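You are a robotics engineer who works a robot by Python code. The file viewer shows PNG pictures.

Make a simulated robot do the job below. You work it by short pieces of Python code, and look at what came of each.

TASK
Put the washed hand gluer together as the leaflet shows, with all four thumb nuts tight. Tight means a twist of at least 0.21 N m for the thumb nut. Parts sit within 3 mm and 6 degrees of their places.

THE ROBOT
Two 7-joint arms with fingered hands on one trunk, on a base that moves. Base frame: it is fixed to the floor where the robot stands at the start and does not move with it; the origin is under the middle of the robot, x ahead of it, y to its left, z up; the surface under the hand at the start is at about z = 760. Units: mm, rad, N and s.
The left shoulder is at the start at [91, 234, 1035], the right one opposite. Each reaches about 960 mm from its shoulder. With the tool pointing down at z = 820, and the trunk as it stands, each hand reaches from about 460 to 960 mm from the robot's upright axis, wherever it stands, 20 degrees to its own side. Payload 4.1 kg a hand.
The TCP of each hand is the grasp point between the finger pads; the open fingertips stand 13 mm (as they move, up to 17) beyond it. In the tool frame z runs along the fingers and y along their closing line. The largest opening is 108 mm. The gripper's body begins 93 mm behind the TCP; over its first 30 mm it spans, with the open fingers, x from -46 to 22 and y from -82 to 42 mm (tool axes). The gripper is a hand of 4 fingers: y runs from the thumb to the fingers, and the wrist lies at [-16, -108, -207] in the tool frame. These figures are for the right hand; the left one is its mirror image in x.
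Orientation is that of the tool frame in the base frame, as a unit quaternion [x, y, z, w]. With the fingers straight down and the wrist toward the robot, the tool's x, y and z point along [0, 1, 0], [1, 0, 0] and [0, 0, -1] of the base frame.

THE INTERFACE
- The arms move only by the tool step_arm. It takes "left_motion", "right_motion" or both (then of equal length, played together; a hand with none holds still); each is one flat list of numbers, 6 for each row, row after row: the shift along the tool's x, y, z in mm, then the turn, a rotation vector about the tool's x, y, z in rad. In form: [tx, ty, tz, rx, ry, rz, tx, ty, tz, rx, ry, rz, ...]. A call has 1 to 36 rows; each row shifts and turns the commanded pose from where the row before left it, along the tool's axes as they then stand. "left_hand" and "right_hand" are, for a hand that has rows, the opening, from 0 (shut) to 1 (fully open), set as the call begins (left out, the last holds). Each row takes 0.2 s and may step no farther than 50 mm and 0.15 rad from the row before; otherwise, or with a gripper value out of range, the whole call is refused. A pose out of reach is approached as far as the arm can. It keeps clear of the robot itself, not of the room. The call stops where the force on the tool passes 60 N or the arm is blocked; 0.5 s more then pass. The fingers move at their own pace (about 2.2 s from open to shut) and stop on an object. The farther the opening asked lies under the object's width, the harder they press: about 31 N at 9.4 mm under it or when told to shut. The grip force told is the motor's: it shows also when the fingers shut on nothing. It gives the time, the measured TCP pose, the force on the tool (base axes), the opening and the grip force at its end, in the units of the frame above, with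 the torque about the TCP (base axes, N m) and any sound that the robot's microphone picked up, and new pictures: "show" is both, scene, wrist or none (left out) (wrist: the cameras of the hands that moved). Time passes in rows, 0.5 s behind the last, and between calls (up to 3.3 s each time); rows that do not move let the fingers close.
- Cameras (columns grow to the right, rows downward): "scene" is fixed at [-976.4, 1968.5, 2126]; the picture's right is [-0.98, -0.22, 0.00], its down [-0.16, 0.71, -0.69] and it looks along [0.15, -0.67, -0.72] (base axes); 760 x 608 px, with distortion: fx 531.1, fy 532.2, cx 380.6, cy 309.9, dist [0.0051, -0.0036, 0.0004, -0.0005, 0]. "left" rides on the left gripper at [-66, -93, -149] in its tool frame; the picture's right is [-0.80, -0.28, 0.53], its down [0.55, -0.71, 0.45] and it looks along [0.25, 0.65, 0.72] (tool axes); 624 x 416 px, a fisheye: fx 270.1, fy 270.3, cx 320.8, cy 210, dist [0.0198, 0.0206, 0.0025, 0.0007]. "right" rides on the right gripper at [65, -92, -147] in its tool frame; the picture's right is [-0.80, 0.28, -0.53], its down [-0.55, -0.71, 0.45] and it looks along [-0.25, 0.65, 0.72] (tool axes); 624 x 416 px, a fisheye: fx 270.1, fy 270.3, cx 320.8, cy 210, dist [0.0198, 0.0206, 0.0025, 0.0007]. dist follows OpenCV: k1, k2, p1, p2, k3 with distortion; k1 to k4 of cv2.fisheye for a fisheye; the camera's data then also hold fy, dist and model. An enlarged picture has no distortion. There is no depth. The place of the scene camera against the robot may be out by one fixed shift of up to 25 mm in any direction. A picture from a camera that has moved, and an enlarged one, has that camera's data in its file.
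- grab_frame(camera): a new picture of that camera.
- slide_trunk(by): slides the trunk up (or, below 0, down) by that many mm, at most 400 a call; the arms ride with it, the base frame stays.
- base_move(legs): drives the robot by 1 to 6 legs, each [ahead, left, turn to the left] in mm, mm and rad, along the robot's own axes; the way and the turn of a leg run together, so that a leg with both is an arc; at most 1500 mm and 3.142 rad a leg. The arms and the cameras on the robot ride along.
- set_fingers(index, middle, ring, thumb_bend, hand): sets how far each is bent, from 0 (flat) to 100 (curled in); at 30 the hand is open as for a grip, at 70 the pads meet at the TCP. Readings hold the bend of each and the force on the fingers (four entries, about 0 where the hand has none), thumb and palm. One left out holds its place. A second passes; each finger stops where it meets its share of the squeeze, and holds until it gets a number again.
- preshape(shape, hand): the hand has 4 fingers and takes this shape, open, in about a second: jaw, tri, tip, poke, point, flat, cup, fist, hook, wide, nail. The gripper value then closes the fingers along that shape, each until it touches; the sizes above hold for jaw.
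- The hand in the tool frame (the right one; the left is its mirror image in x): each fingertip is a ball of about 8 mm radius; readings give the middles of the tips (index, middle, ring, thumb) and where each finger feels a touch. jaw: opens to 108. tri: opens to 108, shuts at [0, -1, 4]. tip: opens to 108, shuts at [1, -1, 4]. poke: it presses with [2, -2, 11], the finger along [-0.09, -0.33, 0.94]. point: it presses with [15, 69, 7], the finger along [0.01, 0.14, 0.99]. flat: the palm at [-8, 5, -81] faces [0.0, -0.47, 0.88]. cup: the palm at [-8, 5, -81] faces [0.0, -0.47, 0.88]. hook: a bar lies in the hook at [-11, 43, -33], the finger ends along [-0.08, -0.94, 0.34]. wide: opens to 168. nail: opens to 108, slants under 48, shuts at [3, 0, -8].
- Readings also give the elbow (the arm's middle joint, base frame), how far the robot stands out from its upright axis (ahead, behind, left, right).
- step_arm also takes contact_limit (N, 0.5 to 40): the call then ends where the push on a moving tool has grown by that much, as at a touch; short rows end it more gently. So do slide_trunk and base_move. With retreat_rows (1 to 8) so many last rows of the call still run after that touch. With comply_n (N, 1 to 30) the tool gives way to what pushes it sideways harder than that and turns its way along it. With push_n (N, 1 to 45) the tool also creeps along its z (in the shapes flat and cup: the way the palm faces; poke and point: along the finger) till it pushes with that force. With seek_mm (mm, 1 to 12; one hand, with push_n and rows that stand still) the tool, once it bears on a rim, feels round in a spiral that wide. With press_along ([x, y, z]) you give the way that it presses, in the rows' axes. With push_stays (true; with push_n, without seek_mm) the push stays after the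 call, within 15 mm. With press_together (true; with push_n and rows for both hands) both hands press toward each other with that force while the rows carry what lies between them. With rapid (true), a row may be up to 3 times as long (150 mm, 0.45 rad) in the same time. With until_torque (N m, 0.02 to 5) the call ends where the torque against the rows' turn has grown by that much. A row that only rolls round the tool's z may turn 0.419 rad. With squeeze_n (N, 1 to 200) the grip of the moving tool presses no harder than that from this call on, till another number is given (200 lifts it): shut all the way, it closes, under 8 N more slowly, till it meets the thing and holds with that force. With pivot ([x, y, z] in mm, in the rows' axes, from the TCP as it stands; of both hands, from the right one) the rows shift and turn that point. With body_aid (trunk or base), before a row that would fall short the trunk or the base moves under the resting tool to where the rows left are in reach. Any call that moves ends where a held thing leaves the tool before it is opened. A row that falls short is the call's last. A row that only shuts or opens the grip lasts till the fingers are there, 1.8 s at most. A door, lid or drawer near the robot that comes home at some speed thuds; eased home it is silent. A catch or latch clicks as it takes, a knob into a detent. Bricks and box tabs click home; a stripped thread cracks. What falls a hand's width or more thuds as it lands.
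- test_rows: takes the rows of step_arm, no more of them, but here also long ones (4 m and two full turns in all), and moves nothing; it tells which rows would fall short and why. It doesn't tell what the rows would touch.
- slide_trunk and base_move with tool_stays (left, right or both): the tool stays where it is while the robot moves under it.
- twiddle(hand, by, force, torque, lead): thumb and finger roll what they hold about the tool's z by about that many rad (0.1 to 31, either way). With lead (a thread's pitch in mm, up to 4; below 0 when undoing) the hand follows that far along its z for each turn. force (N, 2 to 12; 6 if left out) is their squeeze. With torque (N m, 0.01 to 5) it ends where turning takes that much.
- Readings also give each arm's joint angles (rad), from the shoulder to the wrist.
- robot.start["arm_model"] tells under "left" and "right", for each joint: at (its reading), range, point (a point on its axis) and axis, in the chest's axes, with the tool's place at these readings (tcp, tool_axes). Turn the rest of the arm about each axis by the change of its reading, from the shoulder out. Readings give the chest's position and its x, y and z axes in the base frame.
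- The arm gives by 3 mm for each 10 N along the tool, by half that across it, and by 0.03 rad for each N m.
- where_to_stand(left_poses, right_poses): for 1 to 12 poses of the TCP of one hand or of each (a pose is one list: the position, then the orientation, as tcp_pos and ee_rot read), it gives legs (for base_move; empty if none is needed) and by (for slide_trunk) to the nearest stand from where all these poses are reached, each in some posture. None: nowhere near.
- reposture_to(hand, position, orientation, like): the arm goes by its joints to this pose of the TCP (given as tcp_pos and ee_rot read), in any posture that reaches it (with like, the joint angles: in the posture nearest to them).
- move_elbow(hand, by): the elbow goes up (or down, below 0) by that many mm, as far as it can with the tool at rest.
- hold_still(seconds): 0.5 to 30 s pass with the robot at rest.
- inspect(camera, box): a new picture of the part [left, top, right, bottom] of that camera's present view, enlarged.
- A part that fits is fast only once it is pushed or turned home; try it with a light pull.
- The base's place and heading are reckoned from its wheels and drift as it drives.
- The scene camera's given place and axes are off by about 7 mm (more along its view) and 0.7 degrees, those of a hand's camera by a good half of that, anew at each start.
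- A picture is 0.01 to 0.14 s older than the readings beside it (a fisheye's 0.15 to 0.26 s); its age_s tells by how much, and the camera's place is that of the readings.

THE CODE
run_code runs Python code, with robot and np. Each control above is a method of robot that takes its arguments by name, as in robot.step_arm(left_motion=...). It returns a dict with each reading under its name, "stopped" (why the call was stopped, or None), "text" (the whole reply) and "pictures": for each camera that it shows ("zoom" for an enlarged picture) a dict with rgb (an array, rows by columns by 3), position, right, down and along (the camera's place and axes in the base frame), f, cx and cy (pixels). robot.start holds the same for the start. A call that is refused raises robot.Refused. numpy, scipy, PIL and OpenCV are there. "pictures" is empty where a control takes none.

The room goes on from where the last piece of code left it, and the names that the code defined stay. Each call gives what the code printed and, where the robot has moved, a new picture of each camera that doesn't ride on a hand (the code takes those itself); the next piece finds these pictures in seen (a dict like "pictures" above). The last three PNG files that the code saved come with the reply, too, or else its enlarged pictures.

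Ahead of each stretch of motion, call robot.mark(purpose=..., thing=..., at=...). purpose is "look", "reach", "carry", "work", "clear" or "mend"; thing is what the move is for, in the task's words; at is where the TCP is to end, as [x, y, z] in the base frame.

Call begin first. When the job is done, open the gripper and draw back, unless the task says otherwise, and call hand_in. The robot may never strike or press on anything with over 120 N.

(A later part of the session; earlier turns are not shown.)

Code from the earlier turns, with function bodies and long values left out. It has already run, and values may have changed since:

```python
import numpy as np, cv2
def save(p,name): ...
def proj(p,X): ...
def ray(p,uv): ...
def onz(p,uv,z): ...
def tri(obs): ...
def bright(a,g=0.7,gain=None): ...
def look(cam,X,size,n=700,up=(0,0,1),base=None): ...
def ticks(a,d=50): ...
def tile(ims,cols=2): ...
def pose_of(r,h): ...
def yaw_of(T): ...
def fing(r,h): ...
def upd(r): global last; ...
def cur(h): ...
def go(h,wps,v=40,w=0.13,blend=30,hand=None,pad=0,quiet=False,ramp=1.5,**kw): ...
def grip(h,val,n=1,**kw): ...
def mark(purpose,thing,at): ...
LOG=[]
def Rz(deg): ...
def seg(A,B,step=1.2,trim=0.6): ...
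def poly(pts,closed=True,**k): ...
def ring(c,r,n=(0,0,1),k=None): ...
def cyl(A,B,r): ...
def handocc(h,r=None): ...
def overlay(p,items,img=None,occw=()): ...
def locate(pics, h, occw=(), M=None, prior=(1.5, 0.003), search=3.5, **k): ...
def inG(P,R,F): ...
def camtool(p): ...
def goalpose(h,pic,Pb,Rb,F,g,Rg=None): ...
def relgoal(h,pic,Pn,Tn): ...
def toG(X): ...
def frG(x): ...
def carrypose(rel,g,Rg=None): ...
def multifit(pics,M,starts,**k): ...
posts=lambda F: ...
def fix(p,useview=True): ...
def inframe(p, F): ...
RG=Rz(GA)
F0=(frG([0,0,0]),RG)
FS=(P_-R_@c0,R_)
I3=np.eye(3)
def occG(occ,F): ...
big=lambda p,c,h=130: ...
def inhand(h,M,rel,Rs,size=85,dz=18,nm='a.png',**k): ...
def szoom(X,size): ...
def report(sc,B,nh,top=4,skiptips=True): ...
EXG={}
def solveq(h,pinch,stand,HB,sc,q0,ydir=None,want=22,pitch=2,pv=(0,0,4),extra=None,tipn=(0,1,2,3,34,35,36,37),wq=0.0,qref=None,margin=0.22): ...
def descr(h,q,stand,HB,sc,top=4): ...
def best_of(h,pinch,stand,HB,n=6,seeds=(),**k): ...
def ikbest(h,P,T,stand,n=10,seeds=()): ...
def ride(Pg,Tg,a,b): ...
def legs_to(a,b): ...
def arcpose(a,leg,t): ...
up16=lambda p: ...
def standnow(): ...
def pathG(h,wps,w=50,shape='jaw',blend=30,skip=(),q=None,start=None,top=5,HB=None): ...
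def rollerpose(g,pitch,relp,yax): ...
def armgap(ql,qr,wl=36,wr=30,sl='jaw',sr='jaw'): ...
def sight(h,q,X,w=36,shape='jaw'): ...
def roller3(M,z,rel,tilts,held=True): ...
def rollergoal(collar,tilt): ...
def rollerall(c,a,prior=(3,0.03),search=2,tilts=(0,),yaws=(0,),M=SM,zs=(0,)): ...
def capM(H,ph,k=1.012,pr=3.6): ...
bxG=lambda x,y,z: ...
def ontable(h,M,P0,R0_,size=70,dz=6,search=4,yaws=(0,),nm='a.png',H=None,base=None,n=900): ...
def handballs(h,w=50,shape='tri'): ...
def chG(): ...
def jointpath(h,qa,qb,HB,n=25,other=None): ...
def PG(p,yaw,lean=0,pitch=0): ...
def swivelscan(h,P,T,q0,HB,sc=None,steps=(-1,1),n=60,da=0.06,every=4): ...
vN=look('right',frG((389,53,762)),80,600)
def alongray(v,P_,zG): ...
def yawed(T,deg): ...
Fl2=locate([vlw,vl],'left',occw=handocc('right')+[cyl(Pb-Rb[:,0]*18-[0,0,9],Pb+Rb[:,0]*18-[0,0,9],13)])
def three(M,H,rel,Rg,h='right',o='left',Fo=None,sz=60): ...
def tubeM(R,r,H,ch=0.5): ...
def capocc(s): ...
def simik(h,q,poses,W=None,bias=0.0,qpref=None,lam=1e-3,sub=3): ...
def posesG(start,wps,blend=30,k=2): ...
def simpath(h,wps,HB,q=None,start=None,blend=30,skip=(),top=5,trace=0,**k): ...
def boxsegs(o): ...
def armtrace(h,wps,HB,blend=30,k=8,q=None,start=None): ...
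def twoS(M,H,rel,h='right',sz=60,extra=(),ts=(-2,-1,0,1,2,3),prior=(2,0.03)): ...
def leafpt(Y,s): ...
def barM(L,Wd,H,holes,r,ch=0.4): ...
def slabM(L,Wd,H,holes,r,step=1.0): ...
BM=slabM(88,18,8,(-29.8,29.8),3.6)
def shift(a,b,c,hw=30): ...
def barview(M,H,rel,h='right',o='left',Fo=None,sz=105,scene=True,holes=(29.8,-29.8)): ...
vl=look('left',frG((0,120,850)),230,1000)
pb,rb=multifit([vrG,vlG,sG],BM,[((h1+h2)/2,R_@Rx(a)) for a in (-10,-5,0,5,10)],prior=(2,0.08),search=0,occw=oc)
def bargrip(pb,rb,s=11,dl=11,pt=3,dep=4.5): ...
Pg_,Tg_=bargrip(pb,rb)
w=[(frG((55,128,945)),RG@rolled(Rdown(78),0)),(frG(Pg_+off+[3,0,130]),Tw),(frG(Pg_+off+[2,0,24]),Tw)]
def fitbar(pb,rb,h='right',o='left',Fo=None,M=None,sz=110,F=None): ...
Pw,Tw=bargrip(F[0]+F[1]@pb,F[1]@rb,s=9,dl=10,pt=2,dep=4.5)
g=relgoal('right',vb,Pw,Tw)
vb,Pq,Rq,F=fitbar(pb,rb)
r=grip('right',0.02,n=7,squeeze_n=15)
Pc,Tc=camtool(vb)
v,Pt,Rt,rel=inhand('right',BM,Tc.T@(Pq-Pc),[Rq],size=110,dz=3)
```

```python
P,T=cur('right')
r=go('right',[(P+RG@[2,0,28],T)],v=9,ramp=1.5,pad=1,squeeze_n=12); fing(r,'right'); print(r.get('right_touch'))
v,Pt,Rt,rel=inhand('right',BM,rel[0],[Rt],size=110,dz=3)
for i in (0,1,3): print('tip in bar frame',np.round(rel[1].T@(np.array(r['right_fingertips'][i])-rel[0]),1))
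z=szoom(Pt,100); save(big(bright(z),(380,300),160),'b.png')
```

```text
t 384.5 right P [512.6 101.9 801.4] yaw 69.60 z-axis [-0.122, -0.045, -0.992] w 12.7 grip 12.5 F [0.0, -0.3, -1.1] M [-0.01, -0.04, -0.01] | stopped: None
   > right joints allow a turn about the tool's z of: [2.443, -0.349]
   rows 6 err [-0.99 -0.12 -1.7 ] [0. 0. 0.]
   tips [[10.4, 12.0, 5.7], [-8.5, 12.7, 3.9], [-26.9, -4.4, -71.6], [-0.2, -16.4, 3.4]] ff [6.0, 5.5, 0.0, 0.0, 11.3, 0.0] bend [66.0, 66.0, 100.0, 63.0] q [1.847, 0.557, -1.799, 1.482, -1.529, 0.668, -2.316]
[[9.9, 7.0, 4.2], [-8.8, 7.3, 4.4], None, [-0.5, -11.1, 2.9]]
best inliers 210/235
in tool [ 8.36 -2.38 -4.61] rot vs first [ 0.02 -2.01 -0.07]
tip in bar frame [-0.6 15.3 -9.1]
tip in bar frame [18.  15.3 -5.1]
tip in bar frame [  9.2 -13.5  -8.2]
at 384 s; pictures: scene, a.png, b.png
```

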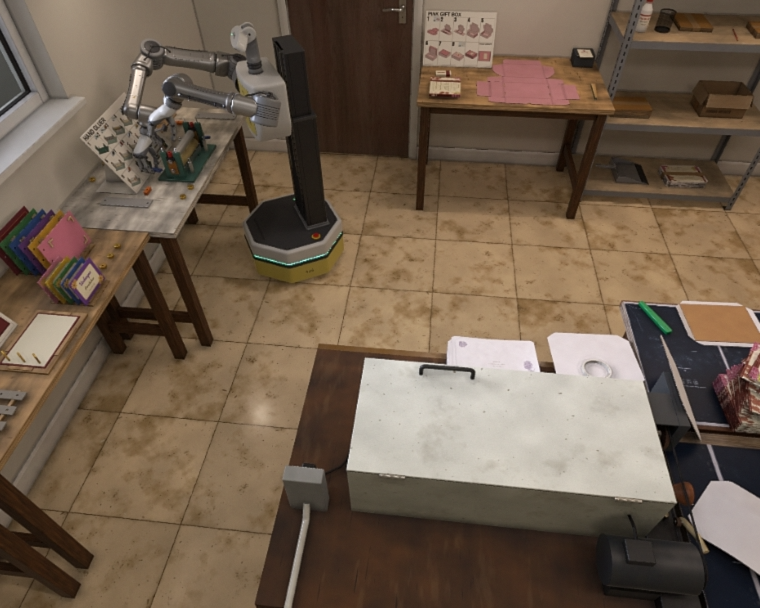

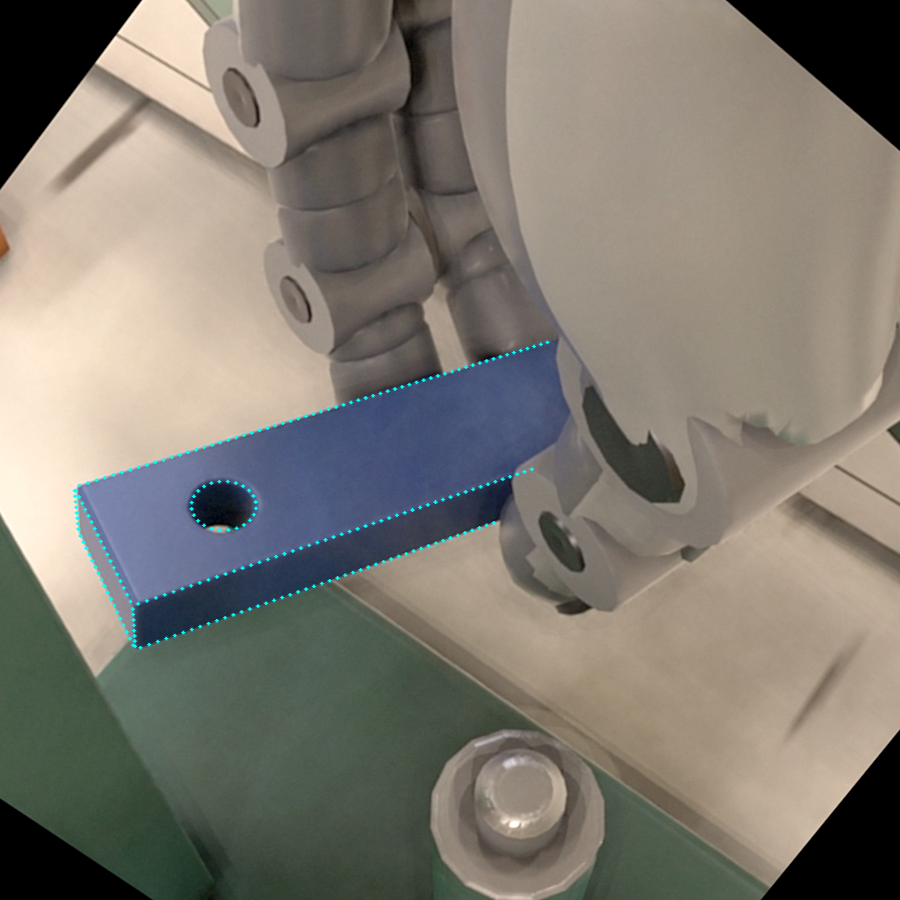

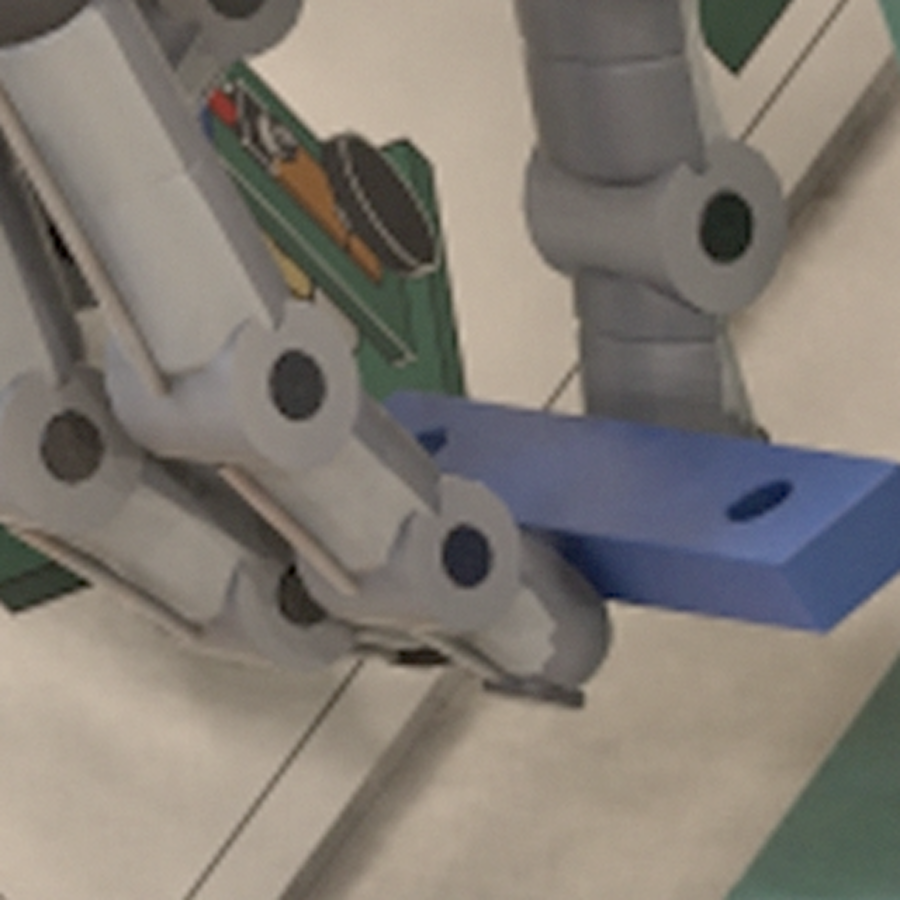

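```python
P,T=cur('right'); Rg=Rz(180) if (RG.T@Rt)[0,0]<0 else Rz(0)
Pg,Tg=carrypose(rel,(1.8,133.3,928),Rg); print(toG(Pg),yaw_of(RG.T@Tg),Tg[:,2])
P1,T1=carrypose(rel,(100,133,900),Rg@Rz(-24)); P2,T2=carrypose(rel,(80,133,950),Rg@Rz(-14))
w=[(P1,T1),(P2,T2),(Pg+RG@[8,0,20],Tg),(Pg,Tg)]
simpath('right',w,handballs('right',16,'tri'),blend=[30,30,15],top=5)
mark('carry','blue bar',frG((9,134.8,905)))
r=go('right',w,v=18,w=0.08,blend=[30,30,15],pad=1,ramp=2.5); fing(r,'right'); print(r.get('right_touch'))
if not r['stopped']: vb,Pb,Rb,F=barview(BM,8,rel,Fo=Fl2)
```

```text
[ 10.68 135.87 924.63] 89.1922358612803 [ 0.11  0.1  -0.99]
clear [(8.2, 'stud+1+1', 10, [11, 136, 925]), (10.4, 'pin+1+1', 38, [107, 128, 797]), (14.2, 'leaflet', 23, [107, 128, 797]), (16.4, 'post+1+1', 32, [11, 136, 925]), (17.9, 'base', 32, [107, 128, 797])] margin 0.38 err 0.0 [ 2.07  0.6  -1.68  1.7  -1.56  0.64 -2.53]
t 388.4 right P [417.6  98.2 931.5] yaw 95.49 z-axis [0.108, 0.097, -0.989] w 13.6 grip 11.4 F [0.6, -0.6, -1.0] M [-0.01, 0.0, -0.01] | stopped: None
   > right joints allow a turn about the tool's z of: [1.745, -0.175]
   rows 17 err [ 1.83 -1.01  2.34] [-2.8 -0.   2.9]
   tips [[10.4, 12.0, 5.7], [-8.5, 12.7, 3.9], [-26.9, -4.4, -71.6], [-0.2, -15.7, 3.3]] ff [6.1, 4.2, 0.1, 0.1, 10.3, 0.0] bend [66.0, 66.0, 100.0, 63.0] q [2.084, 0.606, -1.693, 1.702, -1.541, 0.634, -2.538]
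[[9.3, 7.0, 4.7], [-9.5, 8.2, 3.5], None, [0.0, -10.6, 2.9]]
frame shift [ 2.53 -1.06 -0.33] sd [0.07 0.18 0.25] turn deg [-0.1  -0.06  0.09] sd [0.1  0.05 0.07] inl 398/979
best inliers 222/256
best inliers 507/844
hand [ -0.01 134.67 931.64] hole feet [[29.81, 134.53, 923.75], [-29.78, 134.47, 923.53]] tilt [-0.2  1.2]
all [  0.21 135.5  930.38] hole feet [[29.95, 135.92, 922.14], [-29.65, 135.22, 922.61]] tilt [ 0.5 -0.5]
at 388 s; pictures: scene, a.png, b.png
```

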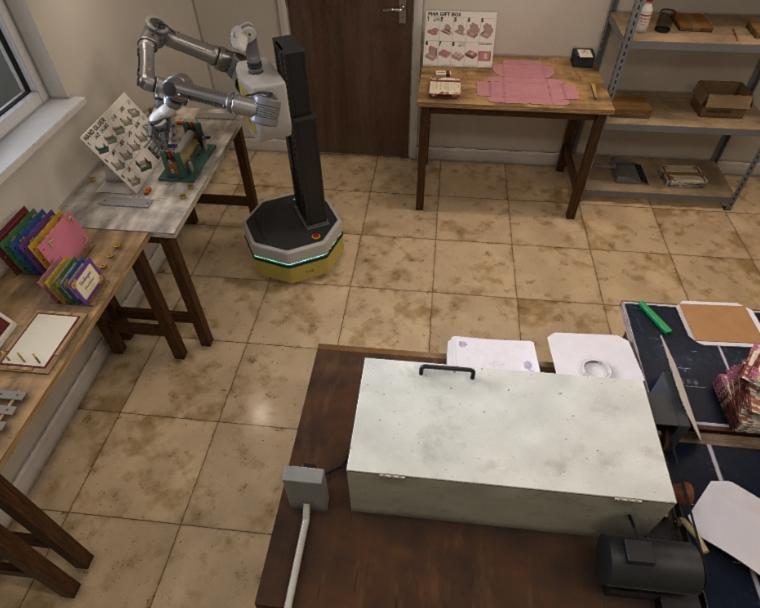

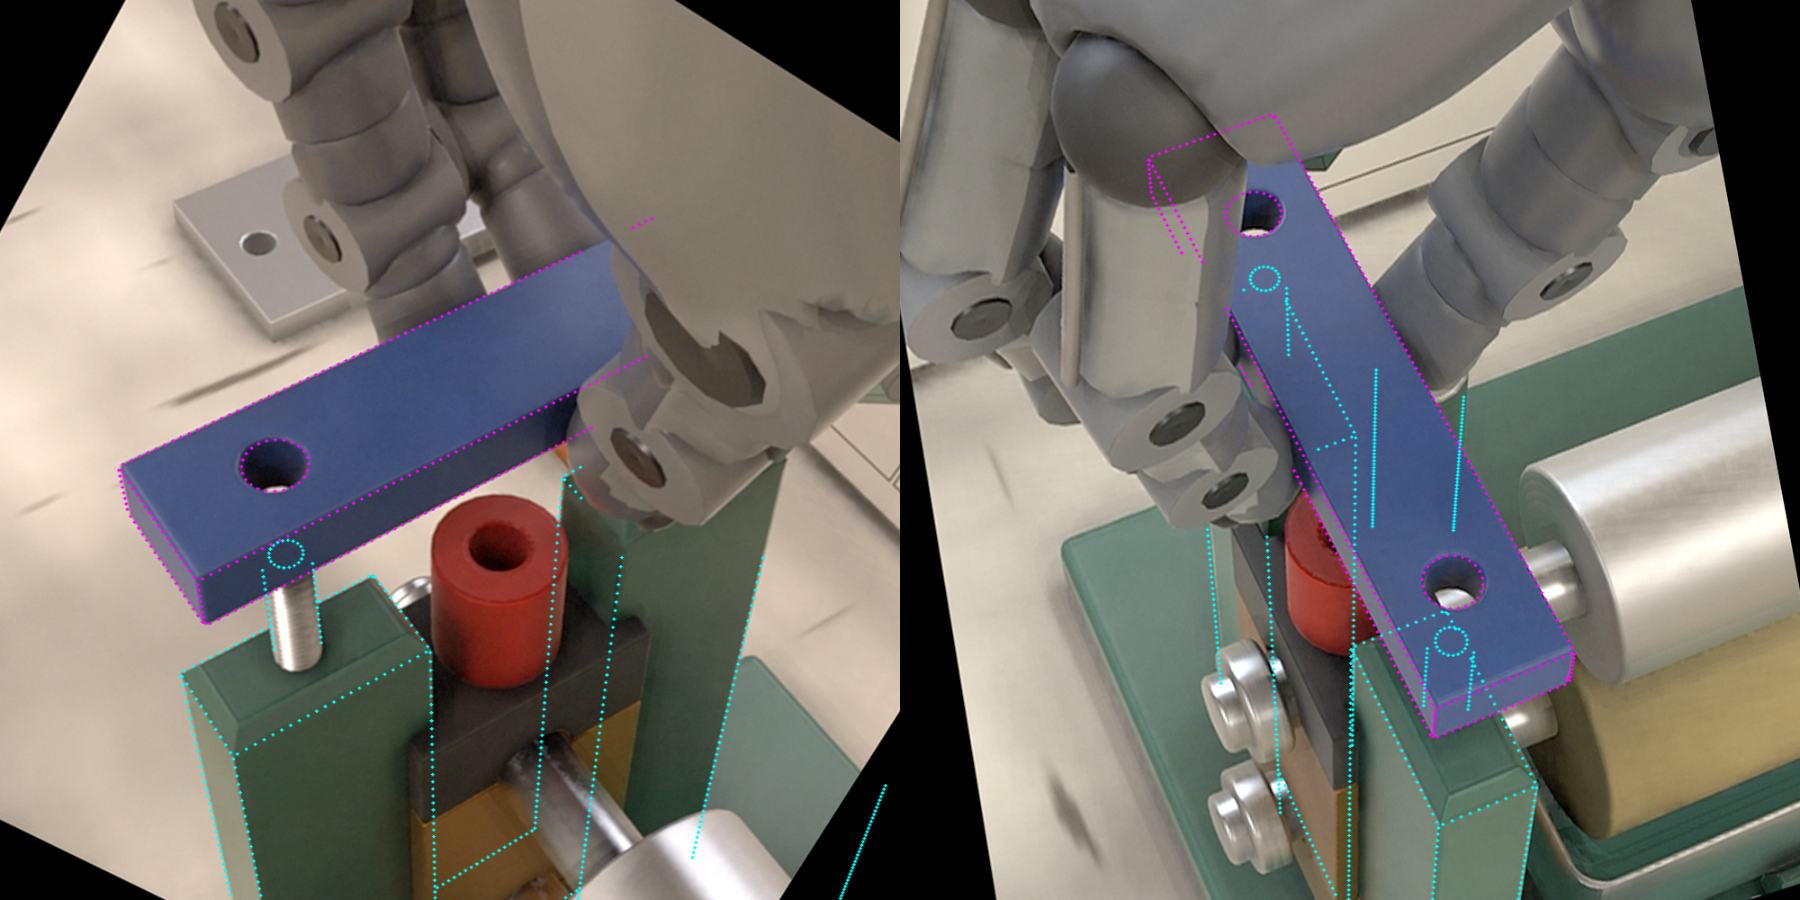

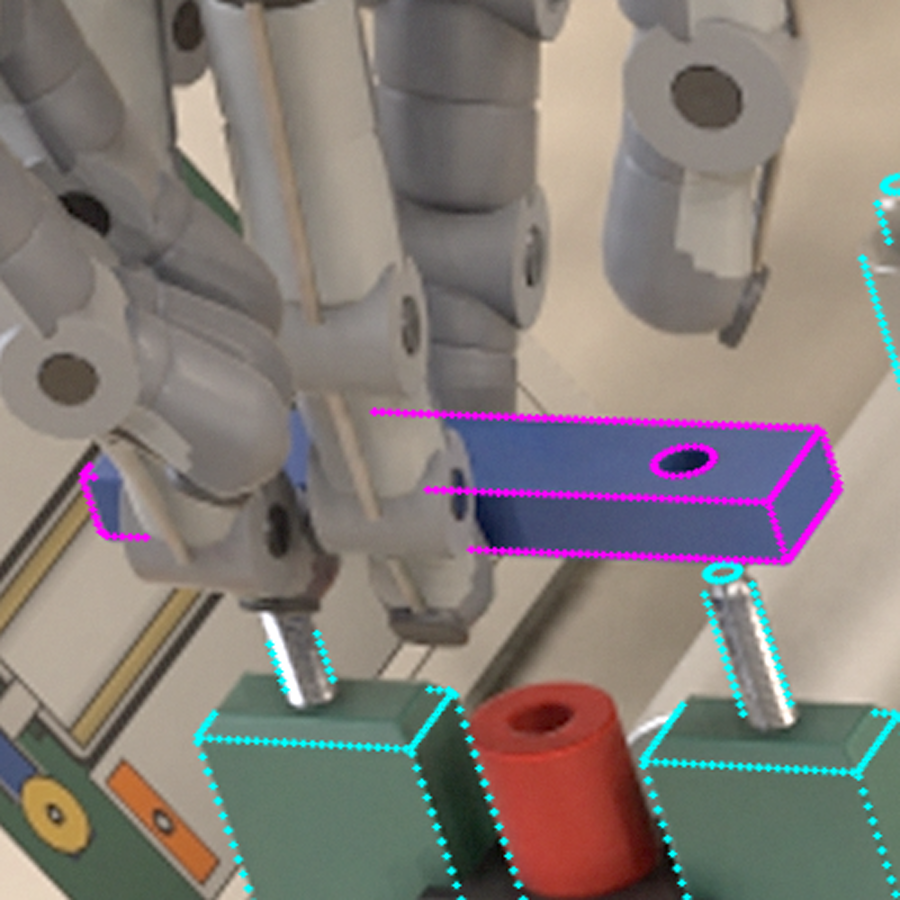

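```python
Pc_,Tc_=camtool(vb); rel=(Tc_.T@(Pb-Pc_),Tc_.T@Rb)
g1=goalpose('right',vb,Pb,Rb,F,(0,134.7,925.5),Rg); g2=(g1[0]-[0,0,17],g1[1])
r=go('right',[g1,g2],v=2.5,blend=2,ramp=1,contact_limit=3,pad=1); fing(r,'right')
vb,Pb,Rb,F=barview(BM,8,rel,Fo=Fl2)
```

```text
t 391.1 right P [416.1  97.  909.3] yaw 94.93 z-axis [0.118, 0.092, -0.989] w 13.4 grip 12.2 F [0.2, -0.5, -0.3] M [-0.02, -0.01, -0.01] | stopped: None
   > right joints allow a turn about the tool's z of: [1.745, -0.175]
   rows 11 err [-1.42 -0.25 -0.38] [ 4.6 -0.9  1.1]
   tips [[10.4, 12.0, 5.7], [-9.8, 13.8, 4.2], [-26.9, -4.4, -71.6], [0.1, -17.8, 2.8]] ff [6.1, 4.2, 0.0, 0.1, 10.5, 0.1] bend [66.0, 66.0, 100.0, 63.0] q [2.077, 0.585, -1.717, 1.723, -1.625, 0.616, -2.45]
frame shift [ 2.25 -0.38 -0.25] sd [0.06 0.18 0.25] turn deg [ 0.15 -0.02  0.09] sd [0.11 0.05 0.06] inl 421/981
best inliers 218/249
best inliers 441/849
hand [  0.26 133.4  909.24] hole feet [[30.16, 132.84, 901.62], [-29.43, 133.64, 900.87]] tilt [-0.7  1.2]
all [  0.58 134.48 907.82] hole feet [[30.45, 134.23, 900.06], [-29.15, 134.56, 899.58]] tilt [-0.5  0.6]
at 391 s; pictures: scene, a.png, b.png
```

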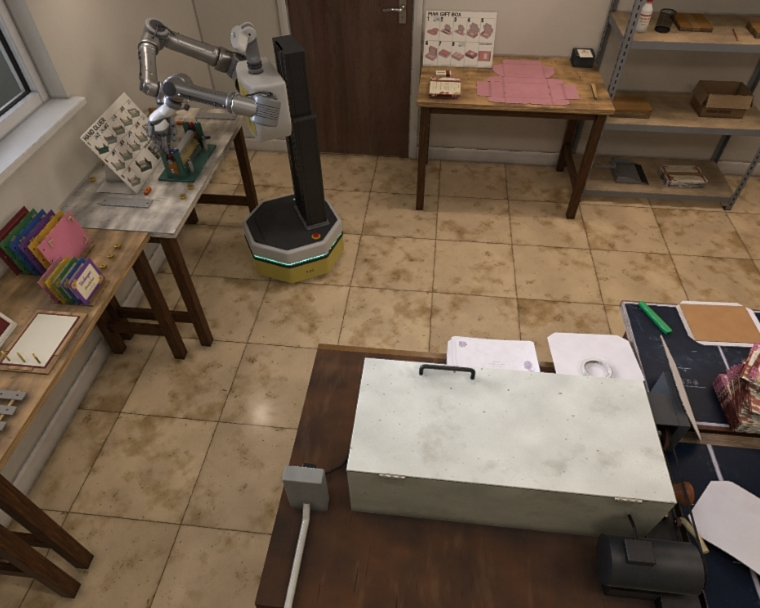

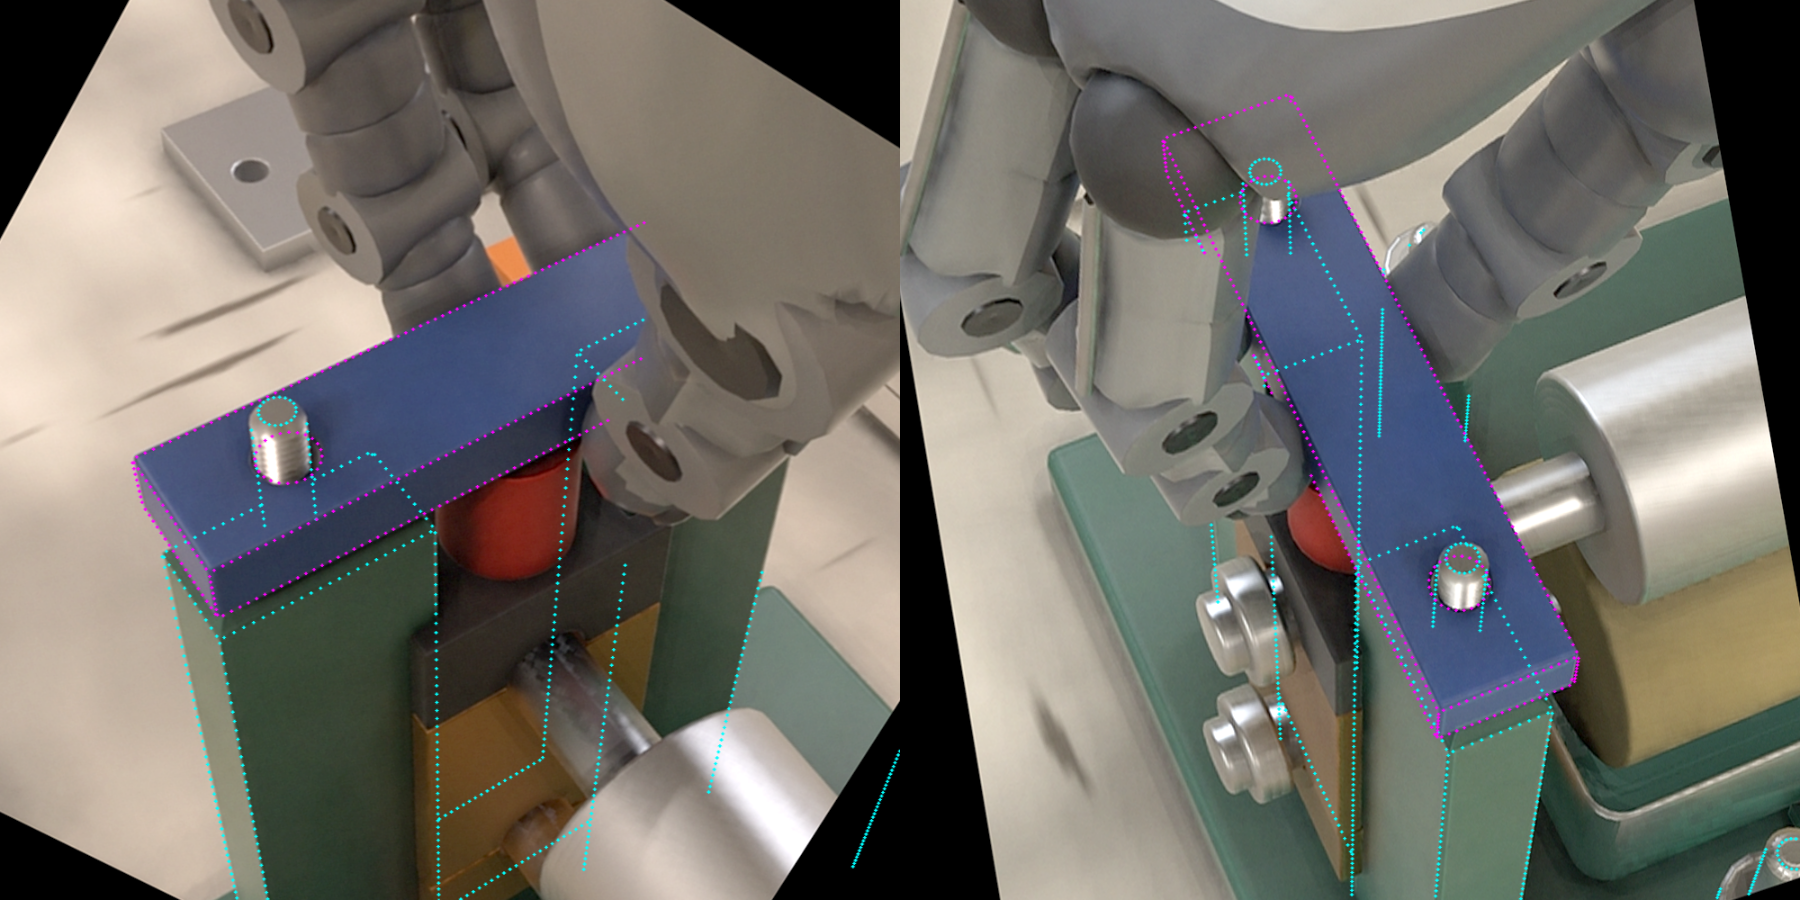

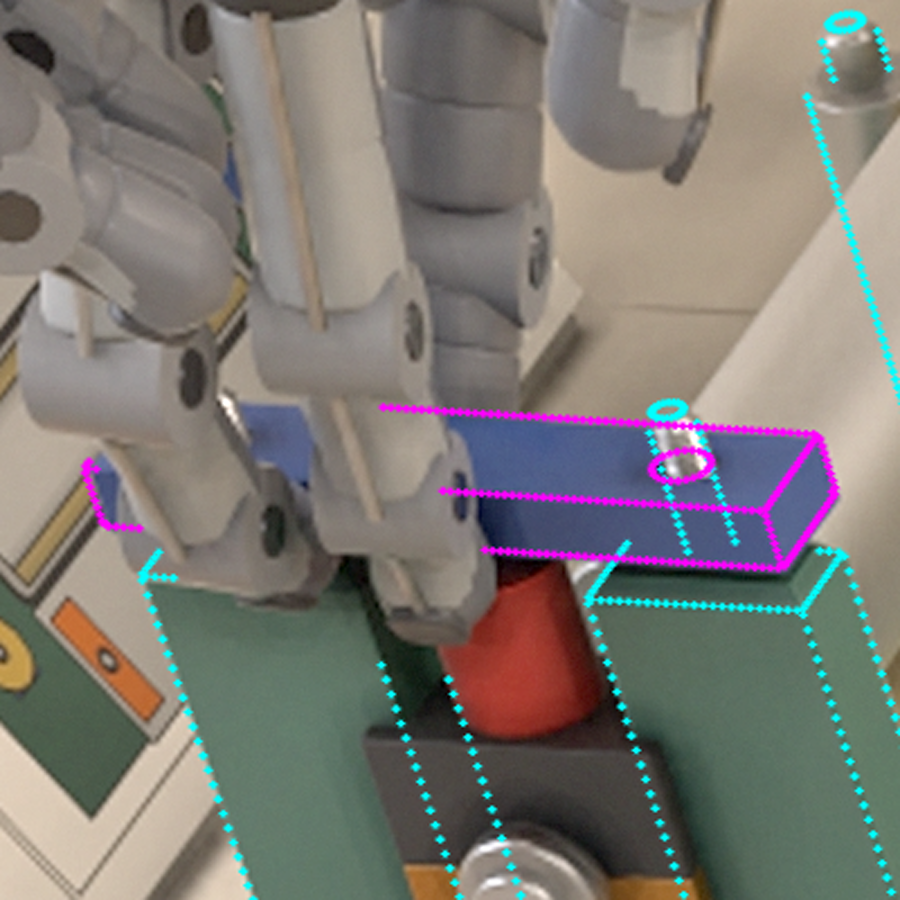

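```python
P,T=cur('right'); mark('clear','blue bar',P+[0,0,45])
r=grip('right',30/108,n=2)
rr=[x for x in LOG if abs(x['t']-373.4)<0.11][-1]; Pn,Tn=pose_of(rr,'right'); vlo=fix(vl)
def ontool(p,uv,Pn,Tn,x0):
    d=Tn.T@ray(p,uv); o=Tn.T@(p['position']-Pn); return o+d*(x0-o[0])/d[0]
for nm,uv,x0 in (('PIP',(258,383),14),('DIP',(350,405),12),('tip',(428,355),3),('thumb tip',(490,320),2.4),('IP',(635,270),10),('MCP',(670,178),11),('mid DIP',(453,213),-1),('index MCP?',(280,180),15)):
    print(nm,np.round(ontool(vlo,uv,Pn,Tn,x0),1))
vl2=look('left',frG((0,135,895)),110,800); z=szoom(frG((0,135,890)),110)
save(tile([bright(vl2),cv2.resize(bright(z),(1000,800))[:,100:900]]),'a.png')
print(toG([491.6,-257.4,769.5]),toG([434.9,-276.2,769.5]))
```

```text
t 392.6 right P [415.6  97.3 909.5] yaw 94.93 z-axis [0.118, 0.092, -0.989] w 32.3 grip 0.0 F [-0.5, 0.8, 0.1] M [0.03, 0.0, -0.02] | stopped: None
   > right joints allow a turn about the tool's z of: [1.745, -0.175]
   tips [[8.8, 22.8, 4.1], [-10.2, 23.8, 3.6], [-26.6, -7.4, -59.9], [-1.3, -24.1, 3.3]] ff [0.0, 0.0, 0.1, 0.0, 0.0, 0.1] bend [59.0, 59.0, 95.0, 58.0] q [2.077, 0.583, -1.717, 1.723, -1.623, 0.616, -2.45]
PIP [ 14.   41.8 -37.8]
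DIP [ 12.   26.2 -15.4]
tip [ 3.   6.9 -4.7]
thumb tip [ 2.4 -6.2 -6.5]
IP [ 10.  -31.8 -15.8]
MCP [ 11.  -35.4 -42. ]
mid DIP [ -1.   -0.6 -38.9]
index MCP? [ 15.   33.1 -86.5]
[  48.01 -226.76  764.97] [ -10.37 -239.39  764.97]
at 393 s; pictures: scene, a.png
```

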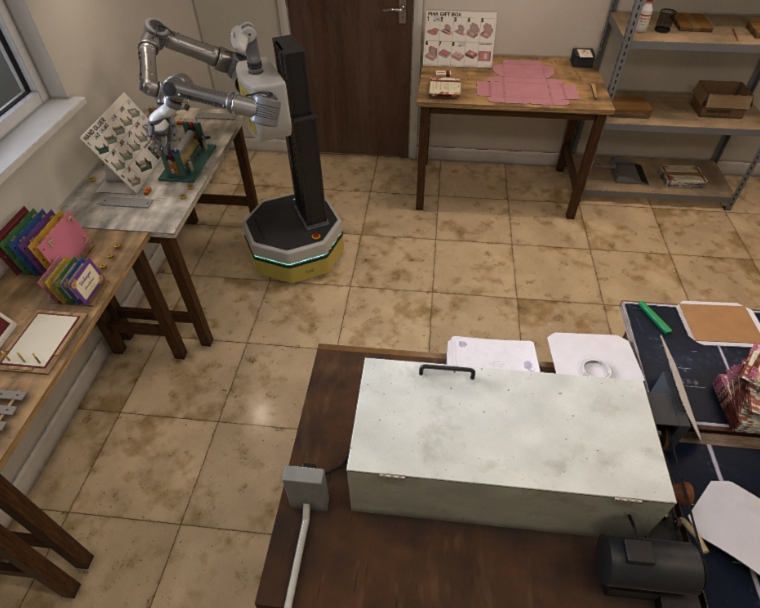

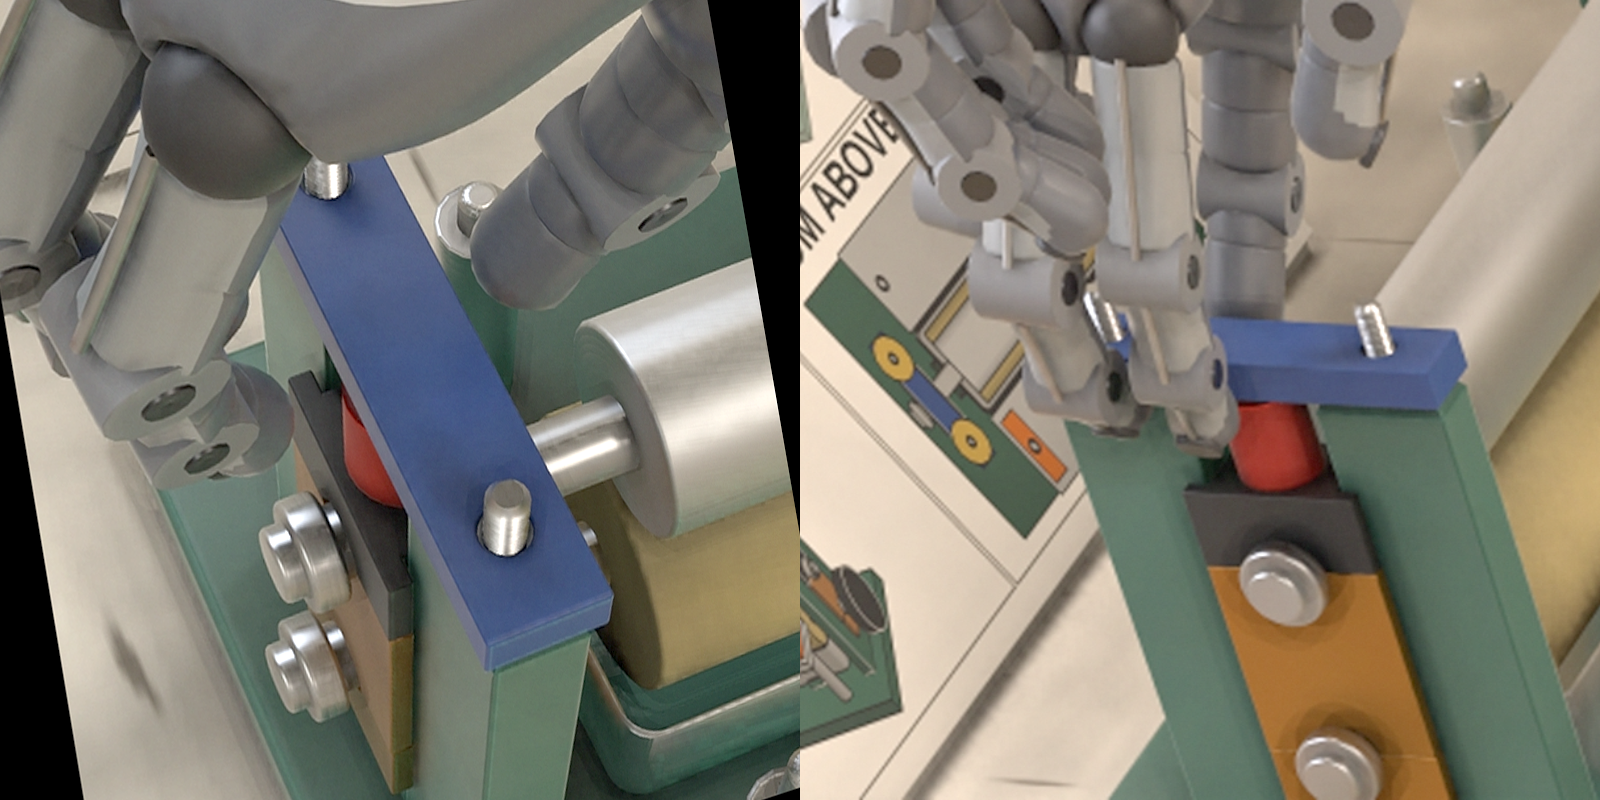

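```python
EXG['barL']=bxG((-44,44),(125.8,143.8),(895,903.5))
def nutM(R,H,r=3.0,n=12):
    o=[(R*np.cos(2*np.pi*i/n),R*np.sin(2*np.pi*i/n)) for i in range(n)]
    E=np.vstack([poly([(x,y,0) for x,y in o],step=0.8),poly([(x,y,-H) for x,y in o],step=0.8),ring((0,0,0),r,k=20)]+[seg((x,y,0),(x,y,-H),step=0.8) for x,y in o])
    return dict(e=E,occ=[cyl((0,0,-H),(0,0,0),R*np.cos(np.pi/n))],sil=[],step=0.8)
na,nb=toG([316,151,775]),toG([308,232,775]); print(na,nb)
Fr=locate([look('right',frG((0,110,850)),220,900)],'right')
ims=[]
for n_ in (na,nb):
    ims+= [inframe(look('right',frG(n_-[0,0,6]),60,600),Fr),inframe(look('left',frG(n_-[0,0,6]),60,600),Fl2)]
sG=inframe(szoom(frG((na+nb)/2),110),FS)
save(tile([ticks(bright(x)) for x in ims]),'a.png'); save(ticks(bright(sG)),'b.png')
pl=inframe(look('left',frG((70,335,762)),110,900),Fl2); save(ticks(bright(pl)),'c.png')
```

```text
[-82.95 198.06 770.47] [-82.25 279.45 770.47]
frame shift [ 2.05 -0.71 -0.02] sd [0.08 0.2  0.3 ] turn deg [0.12 0.01 0.09] sd [0.12 0.06 0.08] inl 280/732
at 393 s; pictures: a.png, b.png, c.png
```

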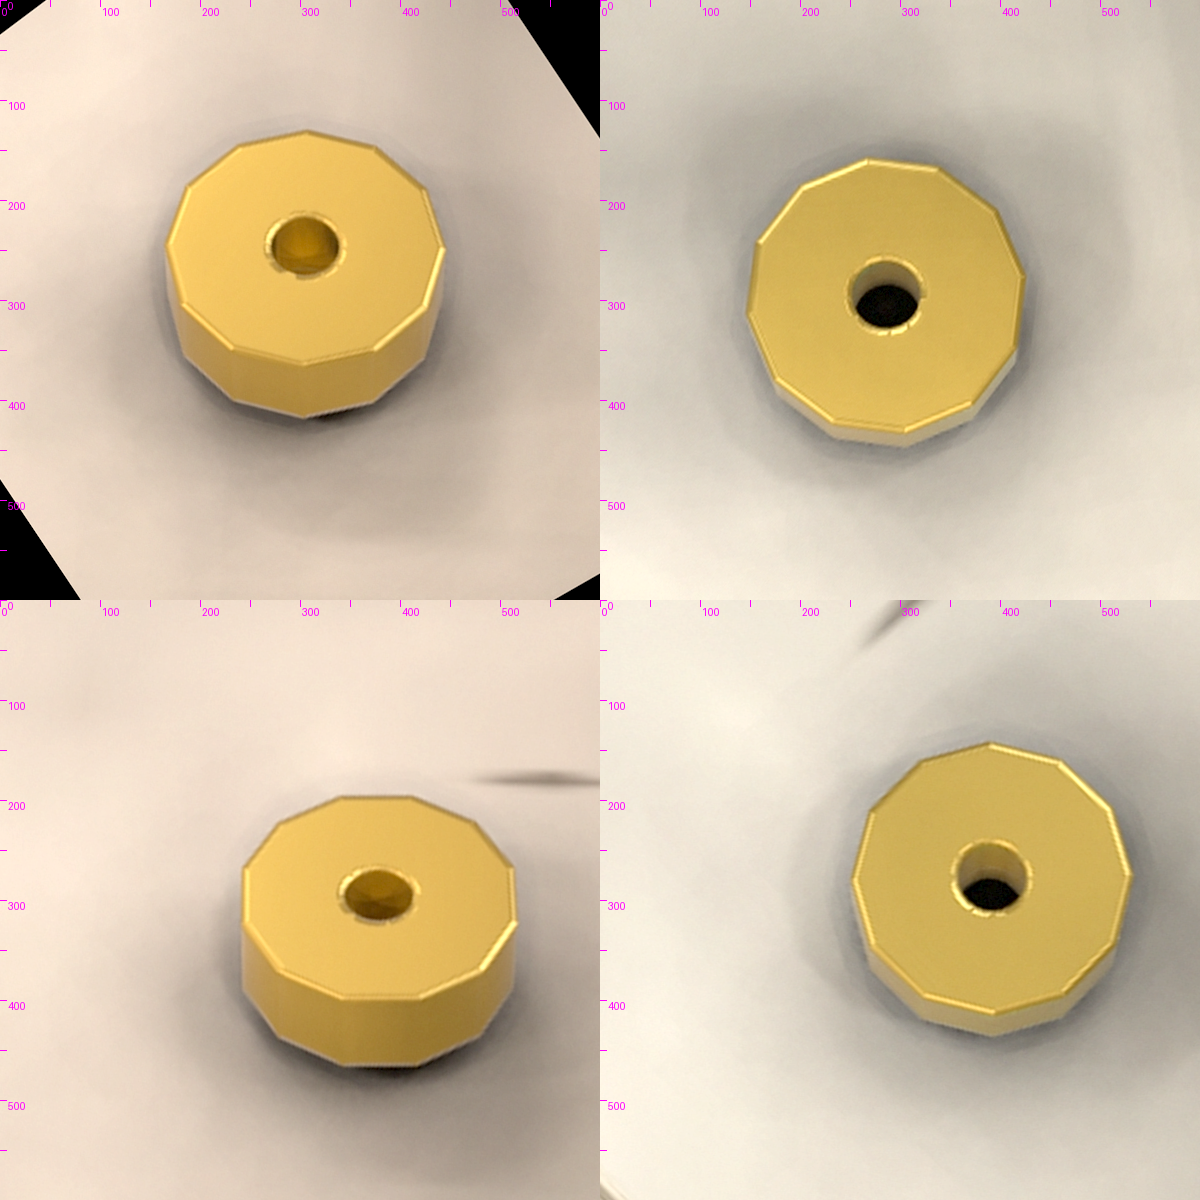

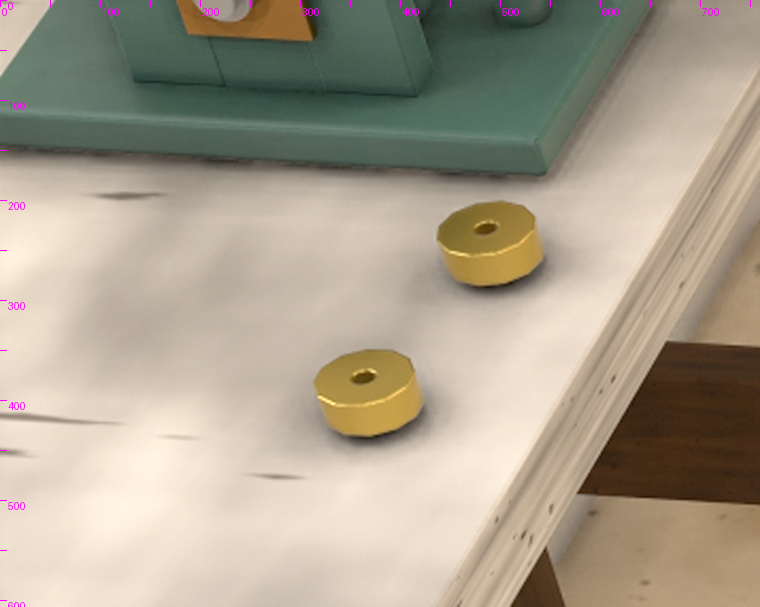

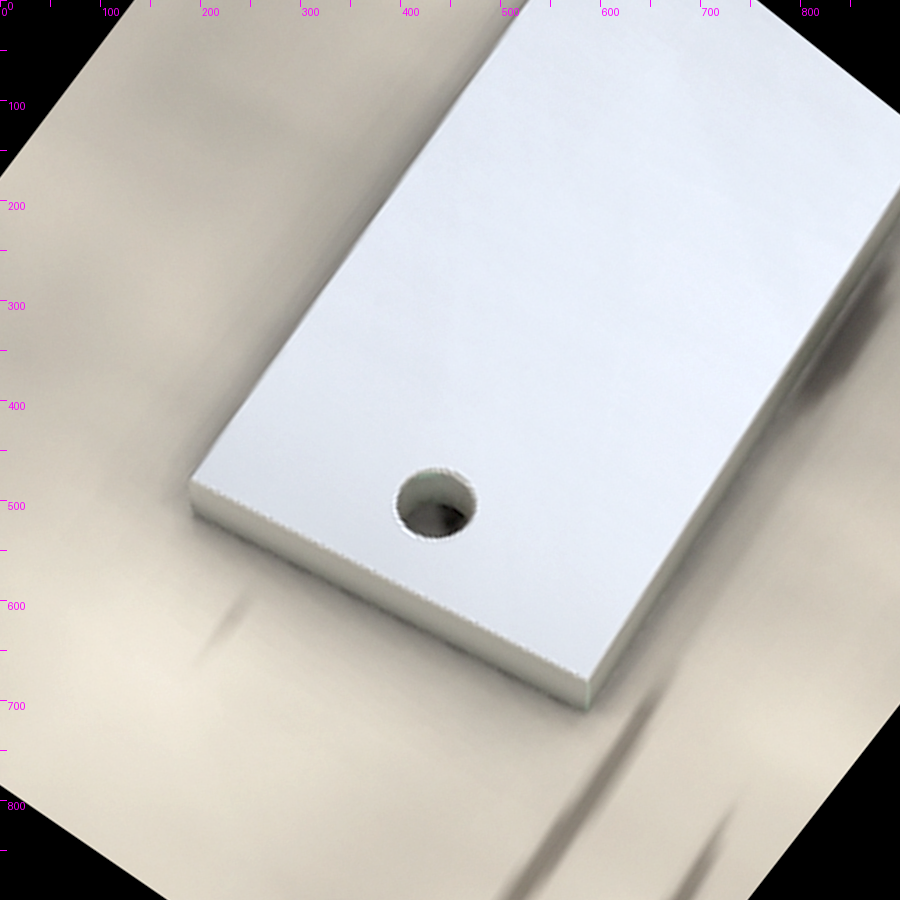

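```python
ca,e=tri([(ims[0],(305,244)),(ims[1],(285,295)),(sG,(485,228))]); cb,e2=tri([(ims[2],(379,294)),(ims[3],(391,277)),(sG,(363,376))]); print(ca,e,cb,e2)
for R_,H_ in ((13.5,9),(13.8,9),(13.8,10),(14,10),(13.8,11),(14,9.5)):
    M=nutM(R_,H_,3.3); out=[]
    for c_,pp in ((ca,ims[:2]),(cb,ims[2:])):
        p_,r_=multifit(pp,M,[(c_,Rz(a)) for a in (0,8,16,23)],prior=(0.7,[0.003,0.003,0.1]),search=0); out.append(np.round(p_,1))
    print(R_,H_,out)
NM=nutM(13.8,10,3.3)
p_,r_=multifit(ims[2:],NM,[(cb,Rz(a)) for a in (0,8,16,23)],prior=(0.7,[0.003,0.003,0.1]),search=0)
p4,r4=multifit(vN,NM,[(frG((389,53,768.5)),Rz(a)) for a in (0,8,16,23)],prior=(2,[0.003,0.003,0.1]),search=5,depth=2); print('nut4',toG(p4),toG(alongray(vN,p4,768.5)))
save(tile([overlay(ims[2],[(NM,p_,r_)]),overlay(vN,[(NM,p4,r4)])]),'a.png')
c0=onz(pl,(588,681),765); c1=onz(pl,(190,479),765); print(c0,c1,np.linalg.norm(c1-c0),onz(pl,(436,503),765))
for uv,c_ in (((588,710),c0),((193,513),c1)):
    d=ray(pl,uv); t=np.linalg.norm((c_-pl['position'])[:2])/np.linalg.norm(d[:2]); print('thickness',765-(pl['position']+d*t)[2])
```

```text
[-84.69 201.37 769.46] [0.8045330151892635, 0.7520037365773852, 0.5721167578910153] [-76.5  275.42 769.5 ] [0.8671123095555299, 0.6613213019896846, 0.5691099443604914]
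best inliers 259/428
best inliers 298/535
13.5 9 [array([-84.7, 200.8, 771.1]), array([-76.5, 274.6, 771. ])]
best inliers 249/428
best inliers 256/534
13.8 9 [array([-84.6, 200.9, 770.3]), array([-76.4, 274.9, 770.4])]
best inliers 279/434
best inliers 302/549
13.8 10 [array([-84.5, 200.9, 771.3]), array([-76.3, 275.1, 770.8])]
best inliers 294/472
best inliers 336/585
14 10 [array([-84.5, 201.1, 771. ]), array([-76.2, 275.2, 770.8])]
best inliers 260/440
best inliers 270/562
13.8 11 [array([-84.5, 200.8, 771.5]), array([-76.4, 274.9, 771. ])]
best inliers 275/463
best inliers 330/571
14 9.5 [array([-84.5, 201. , 771. ]), array([-76.2, 275.2, 770.7])]
best inliers 302/549
best inliers 165/264
nut4 [391.81  49.65 769.22] [392.45  50.95 768.5 ]
[ 47.16 304.66 765.  ] [ 46.7  359.31 765.  ] 54.65375381778476 [ 58.84 332.15 765.  ]
thickness 7.389020379431258
thickness 8.213378545476303
at 393 s; pictures: a.png
```

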